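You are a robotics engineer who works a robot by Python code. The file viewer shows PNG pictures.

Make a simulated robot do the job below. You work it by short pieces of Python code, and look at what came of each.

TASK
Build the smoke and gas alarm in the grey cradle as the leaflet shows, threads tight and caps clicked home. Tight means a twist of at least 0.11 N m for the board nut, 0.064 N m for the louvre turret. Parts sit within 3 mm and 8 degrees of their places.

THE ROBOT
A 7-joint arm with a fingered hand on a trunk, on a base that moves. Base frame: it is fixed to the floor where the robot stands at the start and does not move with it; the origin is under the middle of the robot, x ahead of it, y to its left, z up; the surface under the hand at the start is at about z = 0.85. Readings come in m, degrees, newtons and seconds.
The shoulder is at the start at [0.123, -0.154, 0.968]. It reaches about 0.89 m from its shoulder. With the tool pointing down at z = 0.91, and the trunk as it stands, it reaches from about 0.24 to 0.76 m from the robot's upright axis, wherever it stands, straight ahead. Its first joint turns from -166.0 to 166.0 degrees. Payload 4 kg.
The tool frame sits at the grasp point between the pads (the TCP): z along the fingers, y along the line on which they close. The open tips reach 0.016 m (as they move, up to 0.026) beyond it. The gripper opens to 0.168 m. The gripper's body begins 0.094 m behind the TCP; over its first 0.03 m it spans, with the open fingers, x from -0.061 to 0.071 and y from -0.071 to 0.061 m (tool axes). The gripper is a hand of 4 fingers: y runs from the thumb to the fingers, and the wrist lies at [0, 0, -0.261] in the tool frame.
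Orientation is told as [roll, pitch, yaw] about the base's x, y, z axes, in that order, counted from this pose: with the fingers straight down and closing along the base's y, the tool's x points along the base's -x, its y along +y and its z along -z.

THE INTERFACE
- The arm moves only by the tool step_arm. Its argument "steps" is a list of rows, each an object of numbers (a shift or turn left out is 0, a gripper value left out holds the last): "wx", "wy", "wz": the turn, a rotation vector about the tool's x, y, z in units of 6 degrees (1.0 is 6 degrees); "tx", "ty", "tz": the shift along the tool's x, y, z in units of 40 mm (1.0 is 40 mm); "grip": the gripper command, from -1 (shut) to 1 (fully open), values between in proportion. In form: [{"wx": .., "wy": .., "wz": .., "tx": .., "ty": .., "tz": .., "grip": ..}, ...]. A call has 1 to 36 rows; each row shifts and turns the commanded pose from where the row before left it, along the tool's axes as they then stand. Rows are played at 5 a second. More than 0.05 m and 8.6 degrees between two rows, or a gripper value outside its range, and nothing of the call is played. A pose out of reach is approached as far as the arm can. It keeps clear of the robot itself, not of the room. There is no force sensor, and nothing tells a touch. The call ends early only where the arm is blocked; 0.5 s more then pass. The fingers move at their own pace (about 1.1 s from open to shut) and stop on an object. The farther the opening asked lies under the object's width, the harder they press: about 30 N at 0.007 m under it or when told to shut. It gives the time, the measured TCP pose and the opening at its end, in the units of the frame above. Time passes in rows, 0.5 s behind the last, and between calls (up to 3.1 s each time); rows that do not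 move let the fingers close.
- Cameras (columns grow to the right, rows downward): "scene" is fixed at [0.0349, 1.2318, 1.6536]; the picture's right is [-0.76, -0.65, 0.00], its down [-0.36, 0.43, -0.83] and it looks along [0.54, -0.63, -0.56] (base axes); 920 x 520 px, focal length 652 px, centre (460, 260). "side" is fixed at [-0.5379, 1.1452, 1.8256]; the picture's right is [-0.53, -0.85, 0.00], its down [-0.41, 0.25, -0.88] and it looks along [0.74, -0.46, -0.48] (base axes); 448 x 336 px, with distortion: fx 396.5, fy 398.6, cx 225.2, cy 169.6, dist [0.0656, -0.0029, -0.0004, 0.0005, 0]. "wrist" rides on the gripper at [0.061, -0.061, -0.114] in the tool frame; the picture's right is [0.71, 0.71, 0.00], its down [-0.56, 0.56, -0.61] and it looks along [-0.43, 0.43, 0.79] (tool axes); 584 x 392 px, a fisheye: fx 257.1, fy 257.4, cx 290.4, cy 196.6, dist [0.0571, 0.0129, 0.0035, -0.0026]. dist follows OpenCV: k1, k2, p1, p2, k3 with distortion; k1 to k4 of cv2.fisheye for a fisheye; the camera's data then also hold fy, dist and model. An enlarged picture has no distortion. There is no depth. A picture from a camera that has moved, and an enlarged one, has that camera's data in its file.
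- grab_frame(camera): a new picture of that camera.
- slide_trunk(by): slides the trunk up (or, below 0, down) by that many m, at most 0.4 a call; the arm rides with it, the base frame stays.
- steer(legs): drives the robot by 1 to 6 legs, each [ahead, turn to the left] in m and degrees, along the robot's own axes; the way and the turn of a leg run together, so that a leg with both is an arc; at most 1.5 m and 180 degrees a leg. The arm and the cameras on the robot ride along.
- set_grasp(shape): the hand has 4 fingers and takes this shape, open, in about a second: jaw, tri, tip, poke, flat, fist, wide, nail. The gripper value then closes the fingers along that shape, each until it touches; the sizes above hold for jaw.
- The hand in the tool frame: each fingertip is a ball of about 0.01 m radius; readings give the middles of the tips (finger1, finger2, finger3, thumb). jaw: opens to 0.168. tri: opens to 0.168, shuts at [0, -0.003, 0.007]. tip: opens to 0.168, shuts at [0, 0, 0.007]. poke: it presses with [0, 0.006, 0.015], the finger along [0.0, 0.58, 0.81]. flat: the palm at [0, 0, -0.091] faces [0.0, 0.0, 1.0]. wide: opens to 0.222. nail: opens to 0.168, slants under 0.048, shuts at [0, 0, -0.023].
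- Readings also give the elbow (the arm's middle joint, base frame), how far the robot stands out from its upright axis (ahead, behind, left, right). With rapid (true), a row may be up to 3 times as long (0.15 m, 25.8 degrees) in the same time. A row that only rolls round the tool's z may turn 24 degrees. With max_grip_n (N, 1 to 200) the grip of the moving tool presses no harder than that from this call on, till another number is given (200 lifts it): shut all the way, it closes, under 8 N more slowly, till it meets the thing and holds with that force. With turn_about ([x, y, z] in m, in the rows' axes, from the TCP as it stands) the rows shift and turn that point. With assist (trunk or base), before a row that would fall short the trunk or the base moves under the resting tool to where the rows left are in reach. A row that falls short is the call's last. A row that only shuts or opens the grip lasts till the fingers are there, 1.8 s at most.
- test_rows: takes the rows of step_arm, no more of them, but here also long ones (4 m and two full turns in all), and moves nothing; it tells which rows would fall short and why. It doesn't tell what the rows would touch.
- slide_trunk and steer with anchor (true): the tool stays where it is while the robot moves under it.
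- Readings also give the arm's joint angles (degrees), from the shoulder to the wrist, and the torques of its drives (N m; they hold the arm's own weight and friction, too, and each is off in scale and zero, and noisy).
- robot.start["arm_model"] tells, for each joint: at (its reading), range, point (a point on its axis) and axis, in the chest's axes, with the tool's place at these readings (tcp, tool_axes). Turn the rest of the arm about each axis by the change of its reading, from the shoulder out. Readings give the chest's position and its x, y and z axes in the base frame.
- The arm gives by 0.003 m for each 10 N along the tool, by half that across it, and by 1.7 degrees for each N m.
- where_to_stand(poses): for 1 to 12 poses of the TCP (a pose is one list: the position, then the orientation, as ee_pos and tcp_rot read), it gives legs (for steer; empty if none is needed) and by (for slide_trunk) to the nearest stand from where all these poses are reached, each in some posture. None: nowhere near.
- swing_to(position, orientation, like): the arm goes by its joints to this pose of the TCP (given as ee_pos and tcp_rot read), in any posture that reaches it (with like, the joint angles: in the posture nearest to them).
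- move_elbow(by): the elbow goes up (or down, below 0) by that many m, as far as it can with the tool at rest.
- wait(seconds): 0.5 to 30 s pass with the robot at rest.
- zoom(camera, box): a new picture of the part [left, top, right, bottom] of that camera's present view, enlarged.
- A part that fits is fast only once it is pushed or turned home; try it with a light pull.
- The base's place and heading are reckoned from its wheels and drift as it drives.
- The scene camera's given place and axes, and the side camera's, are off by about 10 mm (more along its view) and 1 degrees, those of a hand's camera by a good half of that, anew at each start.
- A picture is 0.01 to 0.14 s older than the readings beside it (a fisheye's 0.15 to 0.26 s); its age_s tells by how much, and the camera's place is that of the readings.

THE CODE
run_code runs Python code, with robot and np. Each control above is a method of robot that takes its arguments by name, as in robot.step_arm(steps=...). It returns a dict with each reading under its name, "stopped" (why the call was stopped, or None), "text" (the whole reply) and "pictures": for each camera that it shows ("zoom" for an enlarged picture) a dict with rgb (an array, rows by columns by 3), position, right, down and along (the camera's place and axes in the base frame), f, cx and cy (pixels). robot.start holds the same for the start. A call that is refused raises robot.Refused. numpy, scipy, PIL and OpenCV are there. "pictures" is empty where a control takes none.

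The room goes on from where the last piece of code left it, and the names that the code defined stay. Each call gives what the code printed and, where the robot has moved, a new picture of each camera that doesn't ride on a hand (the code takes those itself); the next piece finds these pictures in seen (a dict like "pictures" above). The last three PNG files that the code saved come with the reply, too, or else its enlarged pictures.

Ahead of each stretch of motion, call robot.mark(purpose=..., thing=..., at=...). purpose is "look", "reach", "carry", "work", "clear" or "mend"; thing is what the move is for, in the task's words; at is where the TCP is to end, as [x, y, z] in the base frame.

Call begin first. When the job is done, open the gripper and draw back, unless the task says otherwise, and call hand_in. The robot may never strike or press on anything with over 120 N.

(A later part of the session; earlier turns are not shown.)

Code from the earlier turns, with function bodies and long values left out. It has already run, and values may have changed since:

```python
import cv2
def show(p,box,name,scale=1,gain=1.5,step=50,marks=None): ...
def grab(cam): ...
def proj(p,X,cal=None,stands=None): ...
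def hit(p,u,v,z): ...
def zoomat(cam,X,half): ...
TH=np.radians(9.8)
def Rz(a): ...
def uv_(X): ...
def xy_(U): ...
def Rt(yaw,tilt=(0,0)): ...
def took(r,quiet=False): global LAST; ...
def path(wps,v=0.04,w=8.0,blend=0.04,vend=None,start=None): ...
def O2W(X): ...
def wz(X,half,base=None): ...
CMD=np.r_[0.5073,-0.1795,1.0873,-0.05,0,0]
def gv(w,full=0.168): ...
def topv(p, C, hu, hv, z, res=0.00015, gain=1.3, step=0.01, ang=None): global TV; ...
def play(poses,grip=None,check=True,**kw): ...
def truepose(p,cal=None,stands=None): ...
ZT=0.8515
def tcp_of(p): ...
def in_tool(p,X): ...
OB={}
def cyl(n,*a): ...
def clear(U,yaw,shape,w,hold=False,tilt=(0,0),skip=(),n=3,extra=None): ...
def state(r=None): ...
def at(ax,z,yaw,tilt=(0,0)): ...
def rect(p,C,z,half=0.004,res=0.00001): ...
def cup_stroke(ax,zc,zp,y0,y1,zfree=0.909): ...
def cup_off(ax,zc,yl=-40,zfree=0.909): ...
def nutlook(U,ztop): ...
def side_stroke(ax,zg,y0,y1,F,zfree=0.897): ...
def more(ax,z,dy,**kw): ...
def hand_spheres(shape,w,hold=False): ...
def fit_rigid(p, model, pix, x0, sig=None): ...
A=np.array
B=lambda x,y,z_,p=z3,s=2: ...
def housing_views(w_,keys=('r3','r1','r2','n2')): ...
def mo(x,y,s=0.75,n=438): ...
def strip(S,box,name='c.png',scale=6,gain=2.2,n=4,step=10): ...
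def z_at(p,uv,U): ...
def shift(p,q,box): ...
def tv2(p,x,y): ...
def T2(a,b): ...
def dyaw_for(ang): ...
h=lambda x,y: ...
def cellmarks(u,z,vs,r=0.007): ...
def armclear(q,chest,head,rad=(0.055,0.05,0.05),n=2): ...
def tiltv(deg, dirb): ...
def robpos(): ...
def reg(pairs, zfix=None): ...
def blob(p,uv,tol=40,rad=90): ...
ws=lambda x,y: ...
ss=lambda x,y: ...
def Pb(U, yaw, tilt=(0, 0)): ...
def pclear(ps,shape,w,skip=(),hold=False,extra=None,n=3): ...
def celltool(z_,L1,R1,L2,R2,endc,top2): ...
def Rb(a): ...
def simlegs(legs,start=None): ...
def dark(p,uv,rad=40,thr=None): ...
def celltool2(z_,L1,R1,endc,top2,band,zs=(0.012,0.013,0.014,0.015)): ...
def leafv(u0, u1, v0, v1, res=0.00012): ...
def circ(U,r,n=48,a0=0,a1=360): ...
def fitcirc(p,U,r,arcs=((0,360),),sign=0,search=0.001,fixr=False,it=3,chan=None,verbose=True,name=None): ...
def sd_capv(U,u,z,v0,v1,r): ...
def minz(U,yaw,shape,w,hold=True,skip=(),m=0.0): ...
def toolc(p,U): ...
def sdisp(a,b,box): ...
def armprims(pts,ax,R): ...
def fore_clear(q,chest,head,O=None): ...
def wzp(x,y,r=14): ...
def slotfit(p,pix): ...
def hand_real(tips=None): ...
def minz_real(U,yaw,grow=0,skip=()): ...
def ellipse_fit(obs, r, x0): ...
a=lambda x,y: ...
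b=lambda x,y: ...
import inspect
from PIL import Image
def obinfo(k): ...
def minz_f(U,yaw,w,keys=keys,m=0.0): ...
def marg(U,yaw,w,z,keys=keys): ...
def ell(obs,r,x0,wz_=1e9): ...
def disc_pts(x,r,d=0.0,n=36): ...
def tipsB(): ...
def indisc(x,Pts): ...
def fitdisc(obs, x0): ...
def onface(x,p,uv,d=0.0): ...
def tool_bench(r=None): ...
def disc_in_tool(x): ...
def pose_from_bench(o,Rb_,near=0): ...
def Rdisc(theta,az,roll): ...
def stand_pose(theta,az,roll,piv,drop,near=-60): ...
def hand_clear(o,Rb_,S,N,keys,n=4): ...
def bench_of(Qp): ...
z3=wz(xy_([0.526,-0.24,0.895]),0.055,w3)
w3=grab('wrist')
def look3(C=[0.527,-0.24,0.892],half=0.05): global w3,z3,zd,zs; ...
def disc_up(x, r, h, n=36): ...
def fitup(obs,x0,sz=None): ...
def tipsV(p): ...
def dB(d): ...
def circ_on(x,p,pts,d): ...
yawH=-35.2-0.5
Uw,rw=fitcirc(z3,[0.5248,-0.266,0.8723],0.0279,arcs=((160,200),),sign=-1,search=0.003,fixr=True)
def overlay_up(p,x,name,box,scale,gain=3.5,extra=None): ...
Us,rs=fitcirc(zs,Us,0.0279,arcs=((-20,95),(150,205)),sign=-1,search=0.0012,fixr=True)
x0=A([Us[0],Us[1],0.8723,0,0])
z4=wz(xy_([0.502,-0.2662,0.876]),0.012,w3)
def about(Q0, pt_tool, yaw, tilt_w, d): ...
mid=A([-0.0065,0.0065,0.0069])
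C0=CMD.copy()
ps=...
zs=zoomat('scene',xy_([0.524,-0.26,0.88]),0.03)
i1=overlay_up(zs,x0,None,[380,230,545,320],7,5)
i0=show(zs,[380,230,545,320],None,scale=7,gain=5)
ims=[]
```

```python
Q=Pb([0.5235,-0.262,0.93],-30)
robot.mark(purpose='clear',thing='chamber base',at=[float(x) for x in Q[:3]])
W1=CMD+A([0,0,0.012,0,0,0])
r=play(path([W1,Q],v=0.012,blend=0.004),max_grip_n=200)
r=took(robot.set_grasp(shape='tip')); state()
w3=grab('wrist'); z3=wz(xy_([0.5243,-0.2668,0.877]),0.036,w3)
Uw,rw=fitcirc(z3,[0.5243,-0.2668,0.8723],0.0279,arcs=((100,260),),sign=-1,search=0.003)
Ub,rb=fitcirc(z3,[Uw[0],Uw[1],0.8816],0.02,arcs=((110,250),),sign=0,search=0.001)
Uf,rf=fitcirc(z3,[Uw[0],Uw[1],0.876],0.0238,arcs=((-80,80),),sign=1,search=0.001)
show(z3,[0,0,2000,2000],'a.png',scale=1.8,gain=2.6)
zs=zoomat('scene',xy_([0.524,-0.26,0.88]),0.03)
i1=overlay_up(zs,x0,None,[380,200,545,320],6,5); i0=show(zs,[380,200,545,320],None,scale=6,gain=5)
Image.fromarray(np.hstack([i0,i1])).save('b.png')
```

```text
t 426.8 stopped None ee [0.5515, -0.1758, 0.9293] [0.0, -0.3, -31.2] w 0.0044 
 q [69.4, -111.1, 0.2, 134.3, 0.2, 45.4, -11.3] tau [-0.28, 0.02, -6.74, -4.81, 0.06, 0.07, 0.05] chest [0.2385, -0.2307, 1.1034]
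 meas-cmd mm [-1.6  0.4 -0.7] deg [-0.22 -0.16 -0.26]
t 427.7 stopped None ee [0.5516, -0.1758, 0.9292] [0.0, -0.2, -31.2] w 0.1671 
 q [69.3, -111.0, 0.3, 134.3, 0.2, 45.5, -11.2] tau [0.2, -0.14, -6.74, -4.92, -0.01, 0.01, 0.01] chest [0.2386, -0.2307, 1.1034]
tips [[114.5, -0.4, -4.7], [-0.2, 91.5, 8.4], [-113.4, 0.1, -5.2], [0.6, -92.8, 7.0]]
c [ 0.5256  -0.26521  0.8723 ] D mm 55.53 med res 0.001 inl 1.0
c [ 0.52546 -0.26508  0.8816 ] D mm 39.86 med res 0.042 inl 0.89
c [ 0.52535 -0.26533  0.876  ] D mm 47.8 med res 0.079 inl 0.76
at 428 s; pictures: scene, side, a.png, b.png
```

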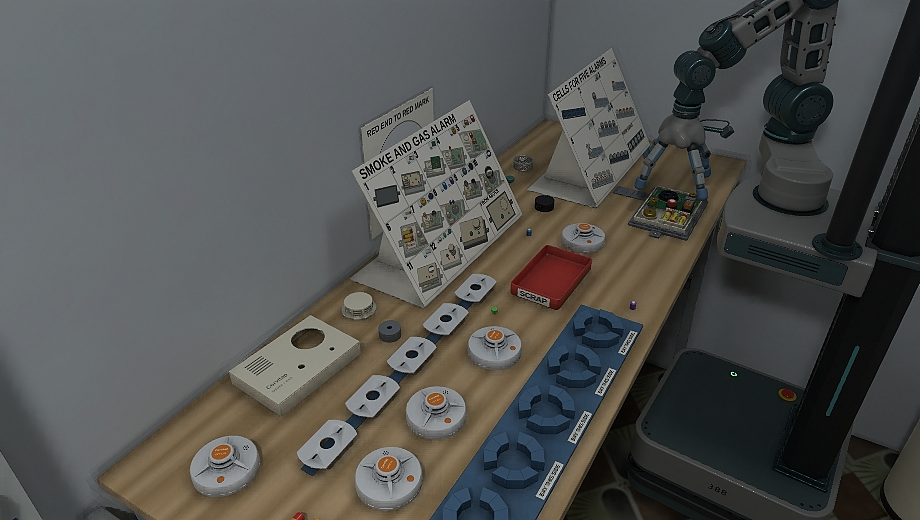

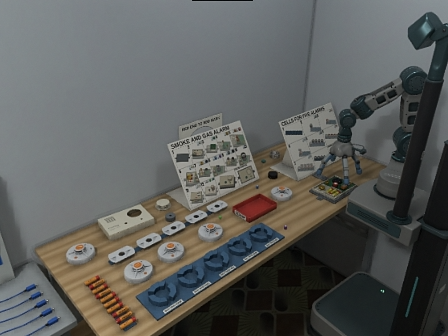

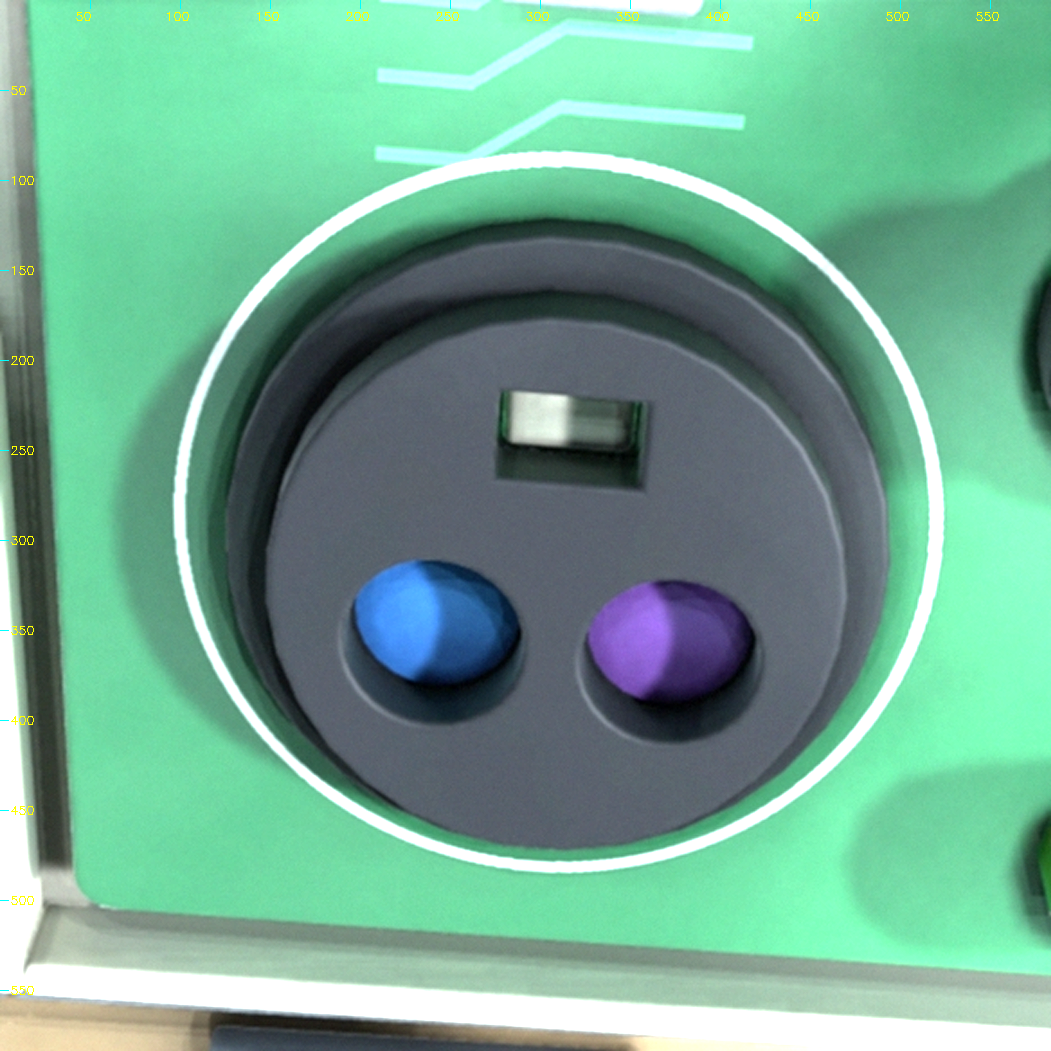

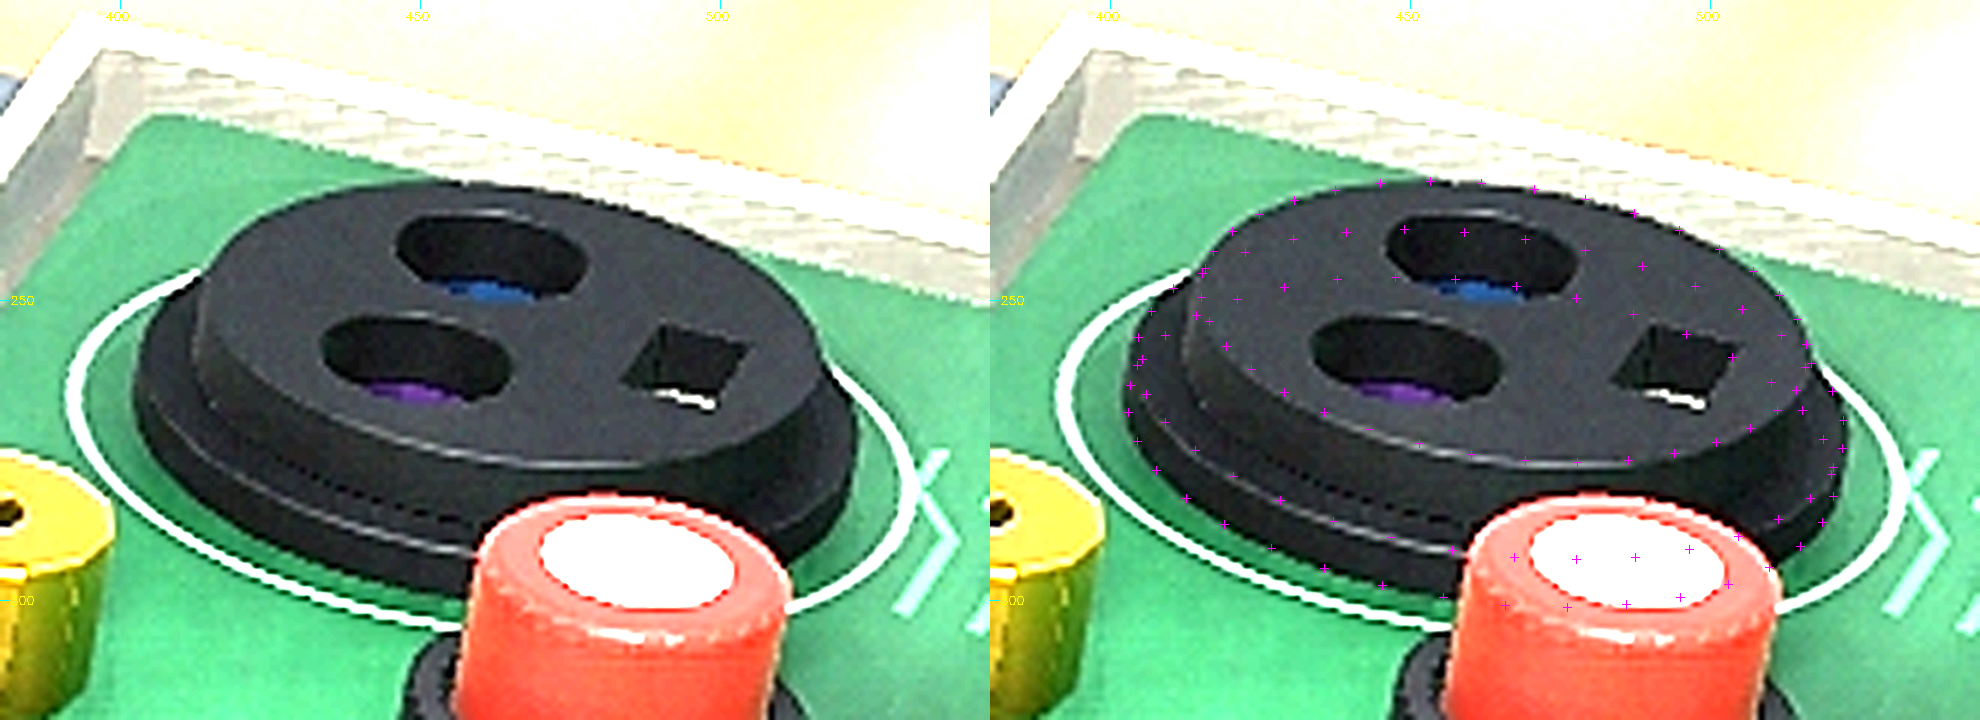

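```python
Hp,rp=fitcirc(z3,[Uw[0]+0.004,Uw[1]+0.0085,0.8816],0.0065,arcs=((-80,80),),sign=1,search=0.0008)
Hb,rb=fitcirc(z3,[Uw[0]+0.004,Uw[1]-0.0085,0.8816],0.0065,arcs=((-80,80),),sign=1,search=0.0008)
Hp2,_=fitcirc(z3,Hp,0.0065,arcs=((130,230),),sign=0,search=0.0006,chan=[0,0,1],fixr=True)
Hb2,_=fitcirc(z3,Hb,0.0065,arcs=((130,230),),sign=0,search=0.0006,chan=[0,0,1],fixr=True)
print((Hp-Ub).round(5),(Hb-Ub).round(5),(Hp2-Ub).round(5),(Hb2-Ub).round(5))
for nm,U_ in (('purple',[0.466,0.173]),('blue',[0.758,0.035])):
    print(nm)
    for yaw in range(-170,131,20):
        c1=clear([U_[0],U_[1],0.869],yaw,'tip',0.026,hold=False,skip=(nm,),n=1); c2=clear([U_[0],U_[1],0.869],yaw,'tip',0.012,hold=True,skip=(nm,),n=1)
        print('  ',yaw,c1,c2)
for yaw in (-170,-80,10,100): print(yaw,clear([0.5283,-0.2583,0.898],yaw,'tip',0.012,hold=True,n=3))
```

```text
c [ 0.52951 -0.25664  0.8816 ] D mm 13.11 med res 0.051 inl 1.0
c [ 0.52944 -0.27343  0.8816 ] D mm 13.12 med res 0.047 inl 0.93
c [ 0.52972 -0.25684  0.8816 ] D mm 13.0 med res 0.031 inl 0.94
c [ 0.52964 -0.27368  0.8816 ] D mm 13.0 med res 0.024 inl 0.94
[0.00405 0.00845 0.     ] [ 0.00398 -0.00834  0.     ] [0.00426 0.00824 0.     ] [ 0.00419 -0.0086   0.     ]
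purple
   -170 [(-5.2, 'trayN', 'f19')] [(-1.7, 'trayN', 'f1b8')]
   -150 [(-4.9, 'trayN', 'f19')] [(0.3, 'jig', 'f19')]
   -130 [(9.2, 'jig', 'th7')] [(-4.7, 'jig', 'f19')]
   -110 [(-5.2, 'ring0', 'f19')] [(-23.7, 'ring0', 'f19')]
   -90 [(-5.2, 'ring0', 'f19')] [(-23.7, 'ring0', 'f19')]
   -70 [(-4.8, 'ring0', 'f19')] [(-17.8, 'ring0', 'f18')]
   -50 [(16.4, 'jig', 'f27')] [(2.5, 'jig', 'f19')]
   -30 [(9.1, 'jig', 'f27')] [(13.1, 'jig', 'f27')]
   -10 [(-5.0, 'trayN', 'f39')] [(4.7, 'trayN', 'f3b8')]
   10 [(-5.2, 'trayN', 'f39')] [(-1.7, 'trayN', 'f3b8')]
   30 [(-4.9, 'trayN', 'f39')] [(0.3, 'jig', 'f39')]
   50 [(9.2, 'jig', 'f27')] [(-4.7, 'jig', 'f39')]
   70 [(-5.2, 'ring0', 'f39')] [(-23.7, 'ring0', 'f39')]
   90 [(-5.2, 'ring0', 'f39')] [(-23.7, 'ring0', 'f39')]
   110 [(-4.8, 'ring0', 'f39')] [(-17.8, 'ring0', 'f38')]
   130 [(16.4, 'jig', 'th7')] [(2.5, 'jig', 'f39')]
blue
   -170 [(-10.9, 'L1', 'f14')] [(-16.2, 'A5', 'f38')]
   -150 [(-19.2, 'A5t', 'f39')] [(-22.2, 'A5t', 'f3b8')]
   -130 [(-12.1, 'L1', 'f16')] [(-16.2, 'A5', 'f38')]
   -110 [(-5.2, 'L1', 'f19')] [(-5.5, 'L1', 'f1b9')]
   -90 [(9.6, 'L1', 'f23')] [(13.9, 'L1', 'f23')]
   -70 [(-1.2, 'lab', 'f39')] [(-4.3, 'lab', 'f3b8')]
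   -50 [(-5.2, 'trayF', 'f19')] [(-3.9, 'trayF', 'f1b8')]
   -30 [(-11.7, 'L1', 'f36')] [(-13.8, 'L1', 'f3b6')]
   -10 [(-14.2, 'L1', 'f34')] [(-13.3, 'L1', 'f35')]
   10 [(-10.9, 'L1', 'f34')] [(-16.2, 'A5', 'f18')]
   30 [(-19.2, 'A5t', 'f19')] [(-22.2, 'A5t', 'f1b8')]
   50 [(-12.1, 'L1', 'f36')] [(-16.2, 'A5', 'f18')]
   70 [(-5.2, 'L1', 'f39')] [(-5.5, 'L1', 'f3b9')]
   90 [(9.6, 'L1', 'th3')] [(13.9, 'L1', 'th3')]
   110 [(-1.2, 'lab', 'f19')] [(-4.3, 'lab', 'f1b8')]
   130 [(-5.2, 'trayF', 'f39')] [(-3.9, 'trayF', 'f3b8')]
-170 [(-0.3, 'boss', 'f29'), (5.3, 'flange', 'f29'), (5.7, 'redS', 'th7')]
-80 [(-0.3, 'boss', 'th9'), (5.3, 'flange', 'f29'), (5.8, 'piezoS', 'f19')]
10 [(-0.3, 'boss', 'th9'), (5.3, 'flange', 'th9'), (5.7, 'redS', 'f27')]
100 [(-0.3, 'boss', 'f29'), (5.3, 'flange', 'f29'), (5.8, 'piezoS', 'f39')]
at 428 s; pictures: none, as the robot has not moved
```

```python
HOLE={'purple':A([0.5243+0.0041,-0.2668+0.0084]),'blue':A([0.5243+0.0041,-0.2668-0.0084])}
UP=A([0.466,0.173]); Q=Pb([UP[0],UP[1],0.895],-31)
robot.mark(purpose='reach',thing='purple emitter',at=[float(x) for x in Pb([UP[0],UP[1],0.869],-31)[:3]])
ps=path([Pb([0.51,-0.15,0.94],-30),Pb([0.47,0.15,0.93],-31),Q],v=0.045,blend=0.04)
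print(len(ps),pclear(ps,'tip',0.03))
r=play(ps,grip=gv(0.028),max_grip_n=200); state()
w3=grab('wrist'); z3=wz(xy_([UP[0],UP[1],0.86]),0.02,w3); show(z3,[0,0,2000,2000],'a.png',scale=1.5,gain=1.6,marks=proj(z3,circ([UP[0],UP[1],0.8635],0.006,12)))
Image.fromarray(w3['rgb']).resize((1168,784)).save('b.png')
```

```text
12 [(15.4, 'purple', 'f29', 11), (20.6, 'ring0', 'f27', 11), (27.6, 'jig', 'f28', 11)]
t 430.9 stopped None ee [0.4306, 0.2447, 0.8932] [0.0, -0.3, -31.9] w 0.0274 
 q [8.9, -97.1, 45.5, 73.9, 0.3, 60.7, 35.9] tau [0.24, -0.2, -16.37, -5.56, -0.06, -0.06, 0.0] chest [0.2384, -0.2304, 1.1047]
 meas-cmd mm [ 1.  -0.2 -1.8] deg [ 0.08 -0.16 -0.25]
tips [[124.6, -0.3, -13.6], [0.0, 23.0, 5.7], [-123.8, -0.4, -13.0], [0.2, -22.2, 6.8]]
at 431 s; pictures: scene, side, a.png, b.png
```

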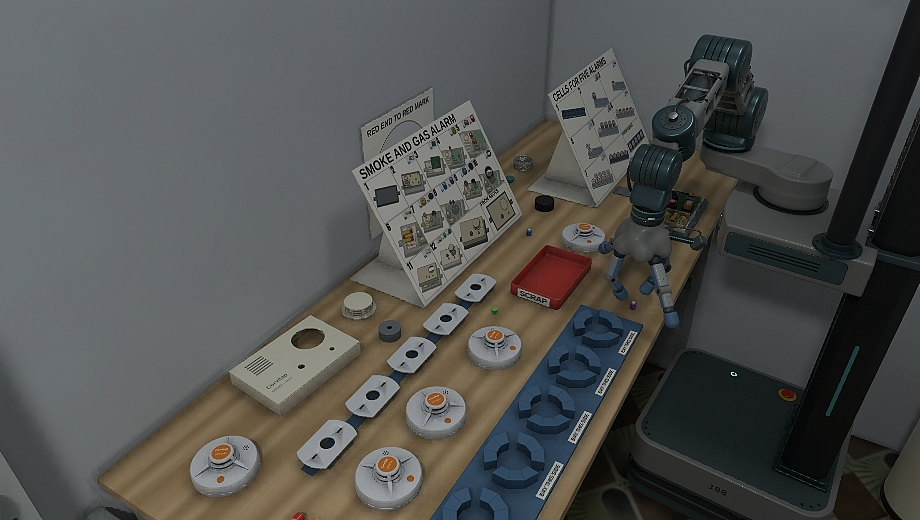

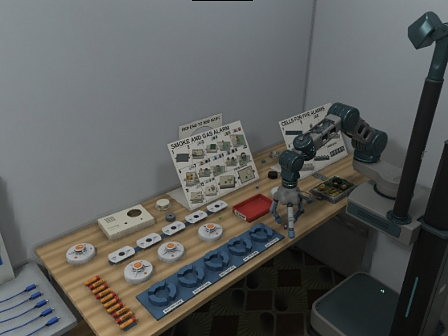

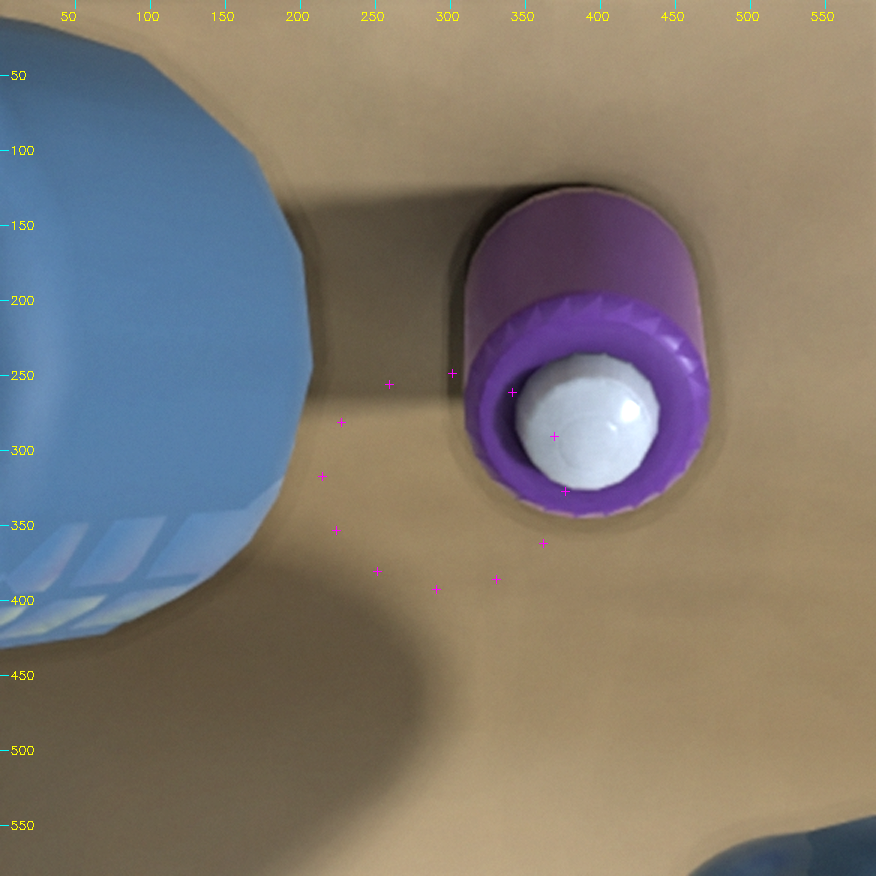

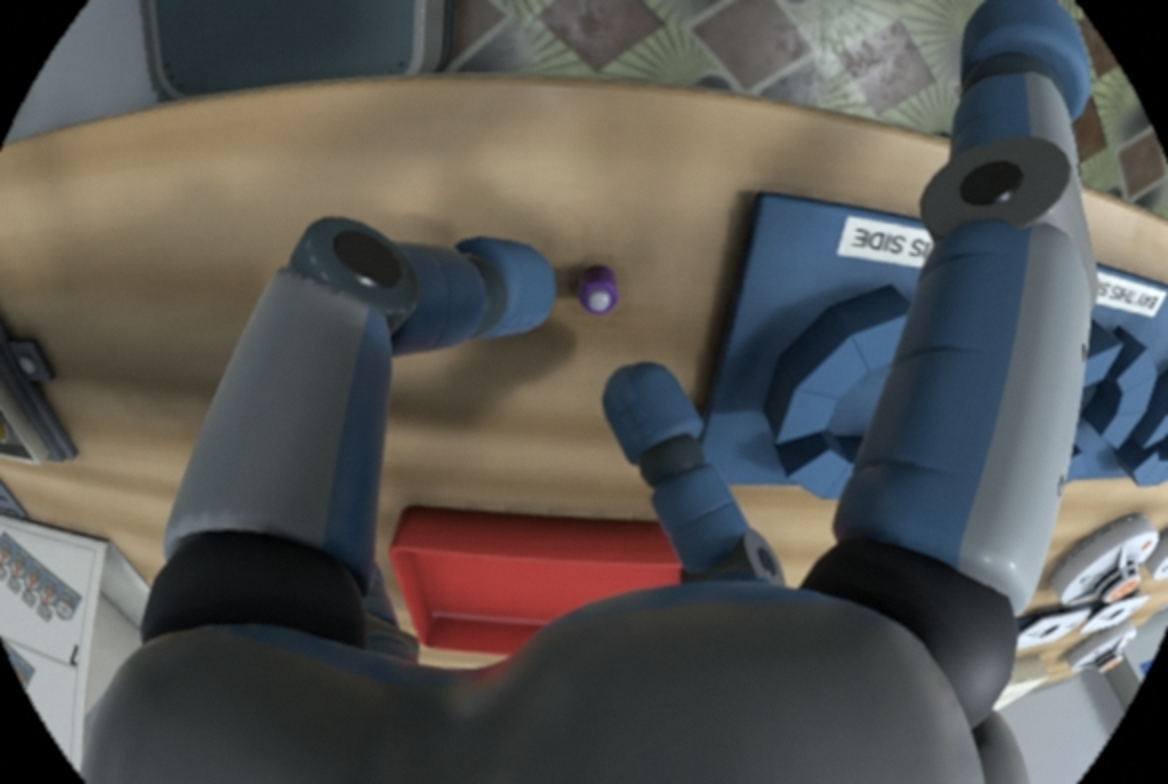

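```python
def camdir(p,U):
    o_=uv_(truepose(p)[0]); return np.degrees(np.arctan2(o_[1]-U[1],o_[0]-U[0]))
def fitpin(p,px,z0,chan,h=0.0112,r=0.006,name=None):
    U=uv_(hit(p,px[0],px[1],z0+0.012)); a_=camdir(p,U)
    Ut,rt=fitcirc(p,[U[0],U[1],z0+h],r,arcs=((a_+100,a_+260),),sign=-1,search=0.0012,chan=chan)
    Ub_,rb_=fitcirc(p,[Ut[0],Ut[1],z0+0.0006],r,arcs=((a_-75,a_+75),),sign=-1,search=0.0012,chan=chan)
    if name: show(p,[0,0,2000,2000],name,scale=1.3,marks=np.vstack([proj(p,circ(Ut,rt,24)),proj(p,circ(Ub_,rb_,24))]))
    return Ut,Ub_
Ut,Ub_=fitpin(z3,(587/1.5,405/1.5),ZT,[0,-1,1],name='a.png')
tc=uv_(tcp_of(z3)[0]); print(tc.round(4), uv_(O2W(CMD[:3])).round(4))
ring=topv(w3,[0.47,0.19],0.07,0.09,ZT,res=0.0002); Image.fromarray(ring).save('b.png')
```

```text
c [0.46174 0.17973 0.8627 ] D mm 12.04 med res 0.027 inl 0.96
c [0.46127 0.1797  0.8521 ] D mm 12.07 med res 0.025 inl 0.98
[0.4654 0.1743 0.8931] [0.466 0.173 0.895]
at 431 s; pictures: a.png, b.png
```

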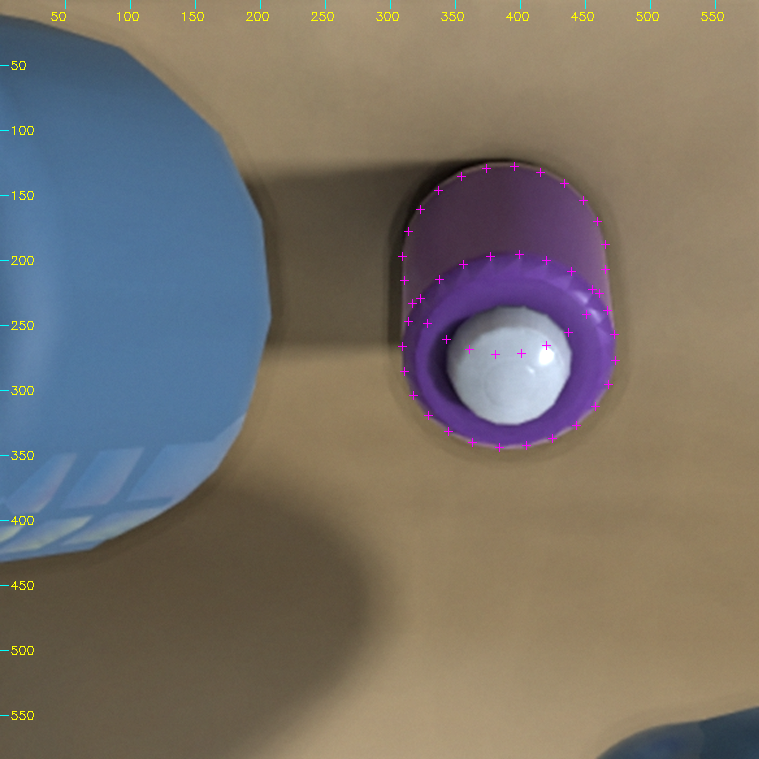

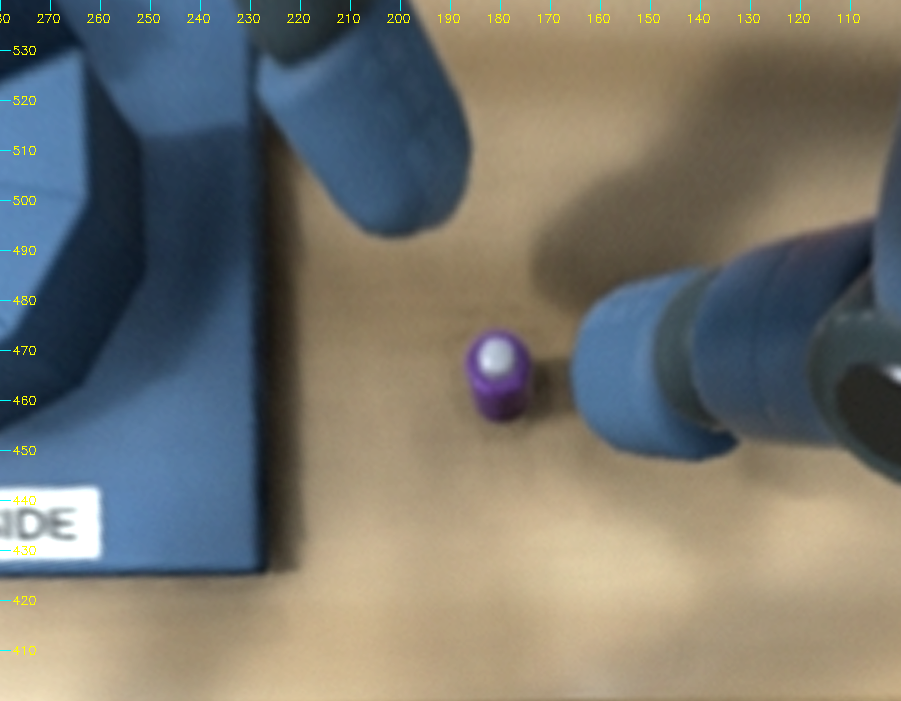

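```python
d=A([0.4614,0.1797,0.8688])-tc; C0=CMD.copy()
ps=path([C0+dB(d*A([1,1,0.5])),C0+dB(d)],v=0.008,blend=0.006)
r=play(ps,grip=gv(0.022),max_grip_n=200); state()
w3=grab('wrist'); z3=wz(xy_([0.4614,0.1797,0.858]),0.02,w3)
Ut,Ub_=fitpin(z3,proj(z3,xy_([0.4614,0.1797,0.8635])),ZT,[0,-1,1],name='a.png')
print('in tool',(in_tool(z3,xy_(Ut))*1000).round(1),(in_tool(z3,xy_(Ub_))*1000).round(1),uv_(tcp_of(z3)[0]).round(4))
```

```text
t 432.2 stopped None ee [0.4257, 0.2498, 0.8694] [0.0, -0.3, -31.9] w 0.0219 
 q [7.8, -96.5, 48.4, 73.7, 0.3, 58.0, 36.4] tau [0.48, -0.15, -16.65, -5.37, -0.1, -0.08, -0.01] chest [0.2384, -0.2304, 1.1047]
 meas-cmd mm [ 0.9  0.2 -1.3] deg [ 0.08 -0.16 -0.25]
tips [[123.6, -0.2, -12.2], [0.6, 19.7, 7.4], [-123.8, -0.4, -13.0], [0.7, -20.0, 7.9]]
c [0.4616  0.17853 0.8627 ] D mm 11.51 med res 0.036 inl 0.83
c [0.46114 0.17826 0.8521 ] D mm 12.33 med res 0.051 inl 0.96
in tool [-0.1 -0.8  7. ] [ 0.1 -1.3 17.6] [0.462  0.1792 0.8697]
at 432 s; pictures: scene, side, a.png
```

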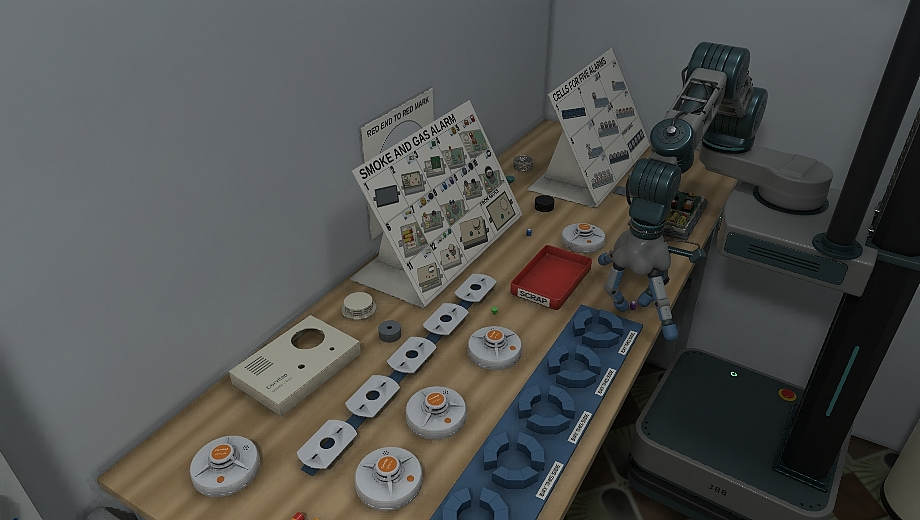

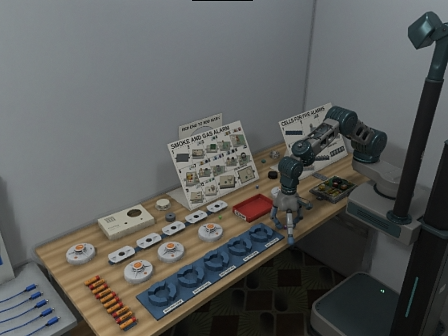

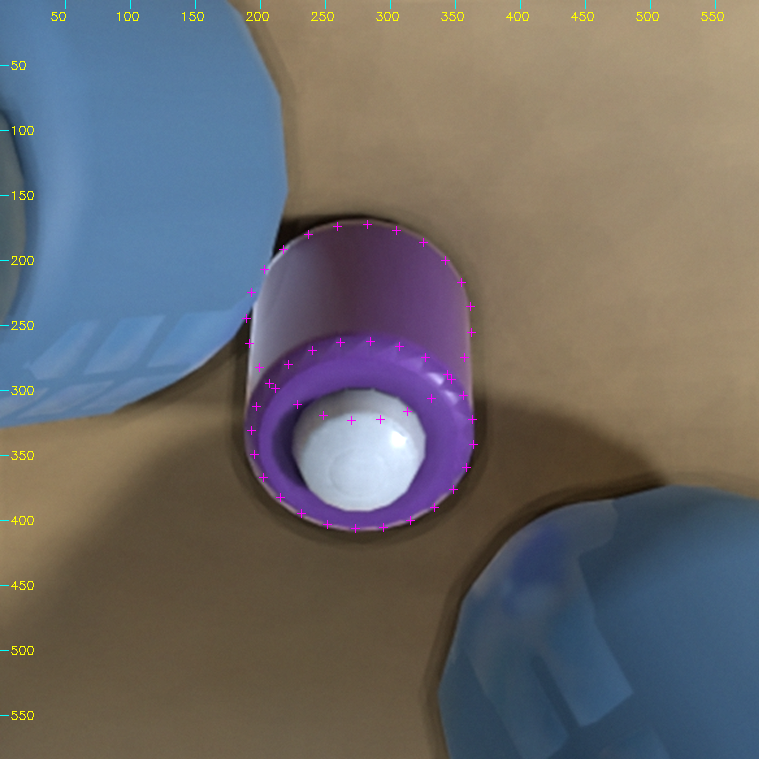

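```python
def dT(d):
    return np.r_[Rt(CMD[3],CMD[4:6])@A(d),0,0,0]
C1=CMD+dT([0,-0.0009,0.0008])
r=play([C1]*9,grip=[gv(0.022)]+[-1]*8,max_grip_n=4); state()
robot.mark(purpose='carry',thing='purple emitter',at=[float(x) for x in Pb([*HOLE['purple'],0.898],-80)[:3]])
w3=grab('wrist'); z3=wz(xy_([0.4614,0.1797,0.858]),0.02,w3); show(z3,[0,0,2000,2000],'a.png',scale=1.3)
```

```text
t 434.7 stopped None ee [0.4262, 0.2494, 0.8677] [0.0, -0.3, -31.9] w 0.0086 
 q [8.0, -96.7, 48.3, 74.0, 0.3, 57.8, 36.4] tau [0.24, -0.04, -16.41, -5.47, -0.07, -0.02, -0.04] chest [0.2384, -0.2304, 1.1047]
 meas-cmd mm [ 1.9  0.6 -2.2] deg [ 0.08 -0.16 -0.25]
tips [[107.4, 0.7, 0.4], [-0.7, 13.9, 6.2], [-108.3, 0.0, -1.5], [0.0, -13.2, 6.7]]
at 435 s; pictures: scene, side, a.png
```

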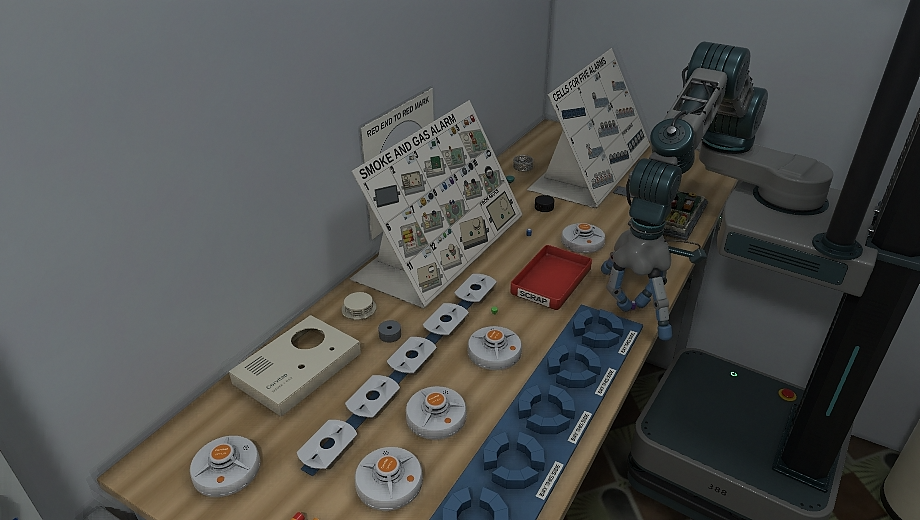

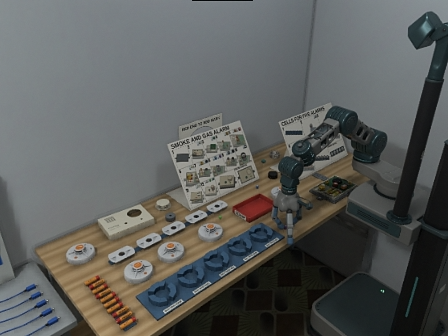

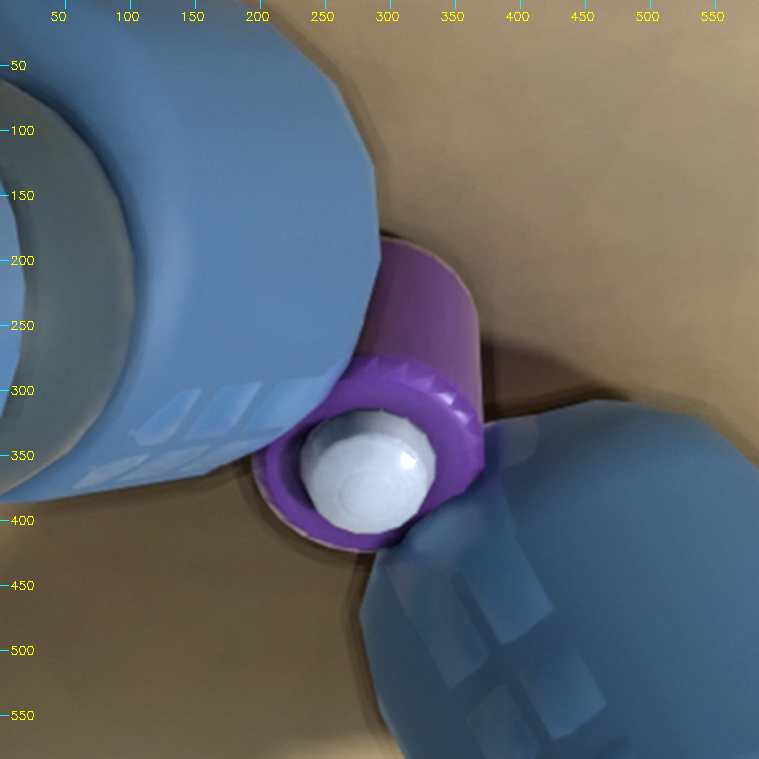

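```python
Q=Pb([*HOLE['purple'],0.906],-80)
ps=path([CMD+A([0,0,0.045,0,0,0]),Pb([0.50,-0.04,0.935],-55),Pb([HOLE['purple'][0],HOLE['purple'][1]+0.01,0.928],-79),Q],v=0.04,blend=0.025)
OB.pop('purple',None)
print(len(ps),pclear(ps[1:],'tip',0.012,hold=True))
r=play(ps,grip=-1,max_grip_n=4); state()
w3=grab('wrist'); z3=wz(xy_([0.527,-0.262,0.885]),0.034,w3); show(z3,[0,0,2000,2000],'a.png',scale=1.8,gain=2.4)
```

```text
15 [(7.7, 'boss', 'th9', 13), (13.3, 'flange', 'f29', 13), (13.8, 'piezoS', 'f19', 13)]
t 438.1 stopped None ee [0.5571, -0.1726, 0.9038] [0.0, -0.2, -80.9] w 0.0085 
 q [68.5, -110.2, 5.2, 134.7, 0.2, 40.1, 38.5] tau [0.06, -0.59, -7.9, -4.17, 0.06, 0.01, 0.01] chest [0.2393, -0.2304, 1.1028]
 meas-cmd mm [-0.3 -0.7 -2.2] deg [ 0.08 -0.2  -0.03]
tips [[107.4, 0.7, 0.4], [-0.7, 13.9, 6.2], [-108.3, 0.0, -1.5], [0.8, -13.1, 6.8]]
at 438 s; pictures: scene, side, a.png
```

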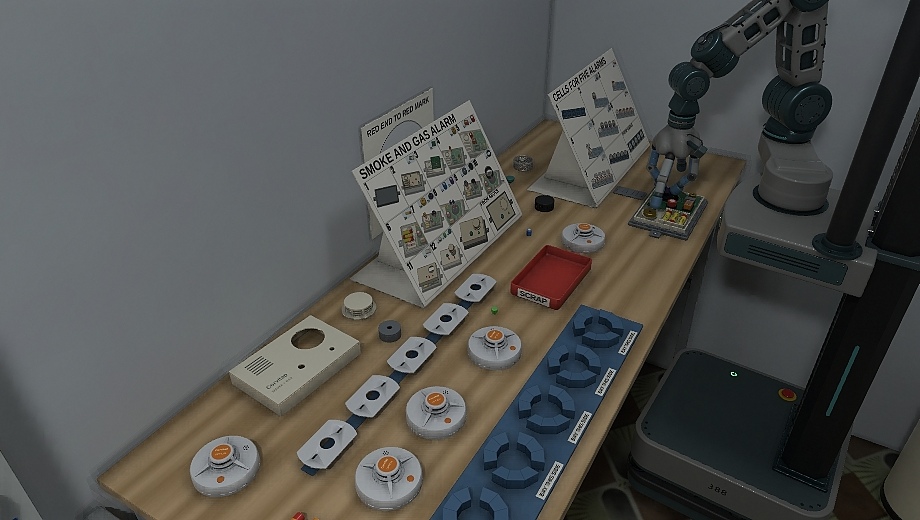

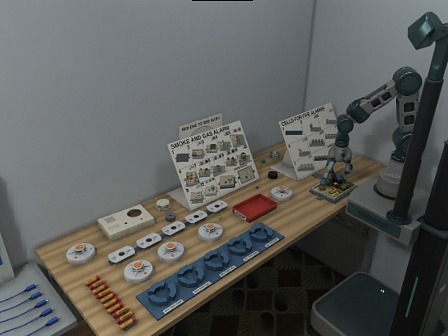

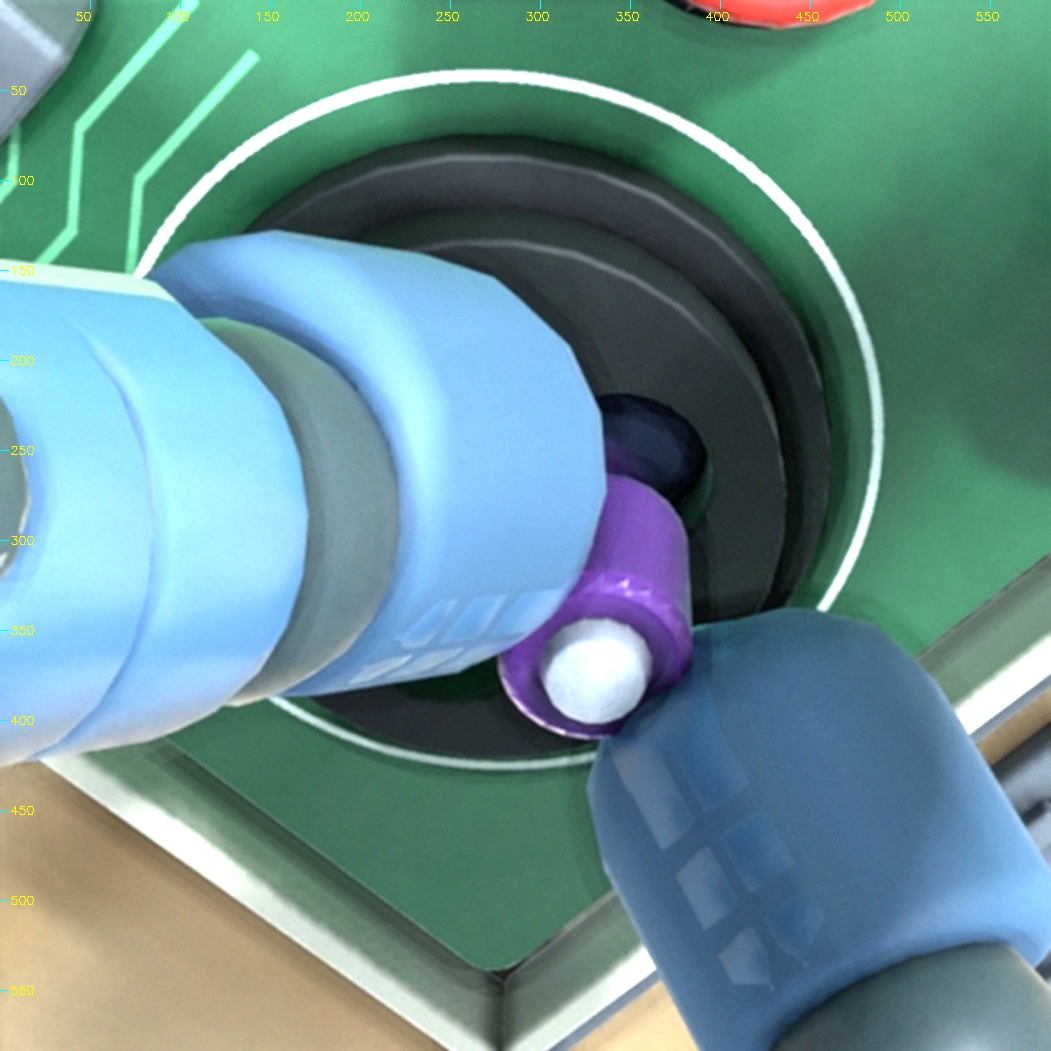

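```python
def seatview(p,arcs):
    # white circle with known size -> centre and height error of this view
    U,r_=fitcirc(p,[0.5248,-0.266,0.8723],0.0279,arcs=arcs,sign=-1,search=0.003,verbose=False)
    U,r_=fitcirc(p,U,r_,arcs=arcs,sign=-1,search=0.0008)
    o_=uv_(truepose(p)[0]); s_=0.02787/r_; V=o_+(U-o_)*s_; print(' circle by scale',V.round(4)); return V
V=seatview(z3,((25,200),(-65,-30)))
z4=wz(xy_([0.528,-0.258,0.888]),0.016,w3); tc=uv_(tcp_of(z4)[0]); print('tcp',tc.round(4))
Hh,rh=fitcirc(z4,[V[0]+0.0041,V[1]+0.0084,V[2]+0.0093],0.0065,arcs=((40,140),),sign=1,search=0.0008,fixr=True,chan=[0,1,0])
zb=tc[2]-0.0166
Pt,rt=fitcirc(z4,[tc[0],tc[1],zb+0.0112],0.006,arcs=((225,300),),sign=-1,search=0.0012,fixr=True,chan=[0,-1,1])
Pf,rf=fitcirc(z4,[tc[0],tc[1],zb+0.0006],0.006,arcs=((55,130),),sign=-1,search=0.0012,fixr=True,chan=[1,-1,1])
Pw,rw=fitcirc(z4,[tc[0],tc[1],zb+0.0125],0.0034,sign=-1,search=0.0012,chan=[0,1,0])
show(z4,[0,0,2000,2000],'a.png',scale=1.7,gain=3,marks=np.vstack([proj(z4,circ(Hh,0.0065,24)),proj(z4,circ(Pt,0.006,24)),proj(z4,circ(Pf,0.006,24))]))
```

```text
c [ 0.52502 -0.26451  0.8723 ] D mm 54.95 med res 0.019 inl 1.0
 circle by scale [ 0.5258 -0.2654  0.8702]
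tcp [ 0.5288 -0.2583  0.9042]
c [ 0.52958 -0.25698  0.87949] D mm 13.0 med res 0.048 inl 0.79
c [ 0.52969 -0.25899  0.89884] D mm 12.0 med res 0.06 inl 0.8
c [ 0.52909 -0.25836  0.88824] D mm 12.0 med res 0.016 inl 0.96
c [ 0.52972 -0.25899  0.90014] D mm 7.02 med res 0.089 inl 0.67
at 438 s; pictures: a.png
```

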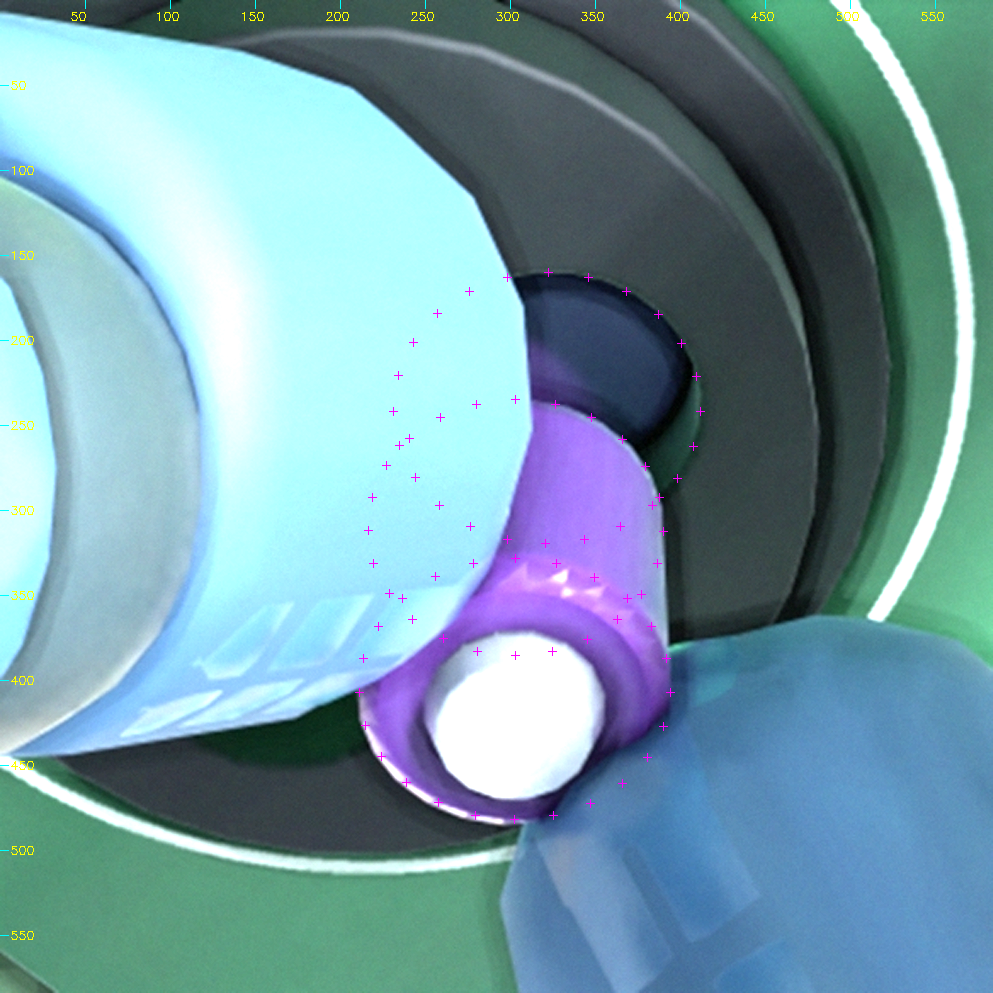

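```python
C0=CMD.copy(); d=A([0.0006,0.0014,-0.0068])
r=play([C0+dB(d*A([.6,.6,.35])),C0+dB(d*A([1,1,.75])),C0+dB(d)],grip=-1,max_grip_n=4)
def pincheck(hole,sgn,name='a.png',zt=0.0166,chan=[1,-1,1],arcs=((25,200),(-65,-30))):
    global w3,z3,z4
    w3=grab('wrist'); z3=wz(xy_([0.527,-0.262,0.88]),0.036,w3); V=seatview(z3,arcs)
    tc=uv_(tcp_of(z3)[0]); z4=wz(xy_([tc[0],tc[1],tc[2]-0.014]),0.015,w3); a_=camdir(z4,tc)
    Hc=A([V[0]+0.0041,V[1]+sgn*0.0084,V[2]+0.0093]); zb=tc[2]-zt
    Pf,rf=fitcirc(z4,[tc[0],tc[1],zb+0.0006],0.006,arcs=((a_-80,a_-5),),sign=-1,search=0.0012,fixr=True,chan=chan)
    print('hole',Hc.round(4),'foot-hole mm',((A([Pf[0],Pf[1],zb])-Hc)*1000).round(1),'tcp',tc.round(4))
    show(z4,[0,0,2000,2000],name,scale=1.7,gain=3,marks=np.vstack([proj(z4,circ(Hc,0.0065,24)),proj(z4,circ(Pf,0.006,24))]))
pincheck(HOLE['purple'],1)
```

```text
t 439.1 stopped None ee [0.5571, -0.1711, 0.8979] [0.1, -0.1, -80.7] w 0.0085 
 q [68.1, -110.2, 6.4, 134.9, 0.3, 38.7, 38.7] tau [0.27, -0.14, -7.86, -4.27, -0.03, 0.01, 0.0] chest [0.2394, -0.2304, 1.1028]
 meas-cmd mm [-0.7 -0.7 -1.3] deg [ 0.28 -0.08 -0.11]
c [ 0.52412 -0.26365  0.8723 ] D mm 55.61 med res 0.016 inl 1.0
 circle by scale [ 0.5242 -0.2638  0.872 ]
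c [ 0.52851 -0.25598  0.88321] D mm 12.0 med res 0.022 inl 1.0
hole [ 0.5283 -0.2554  0.8813] foot-hole mm [ 0.2 -0.6  1.3] tcp [ 0.5283 -0.2559  0.8992]
at 439 s; pictures: scene, side, a.png
```

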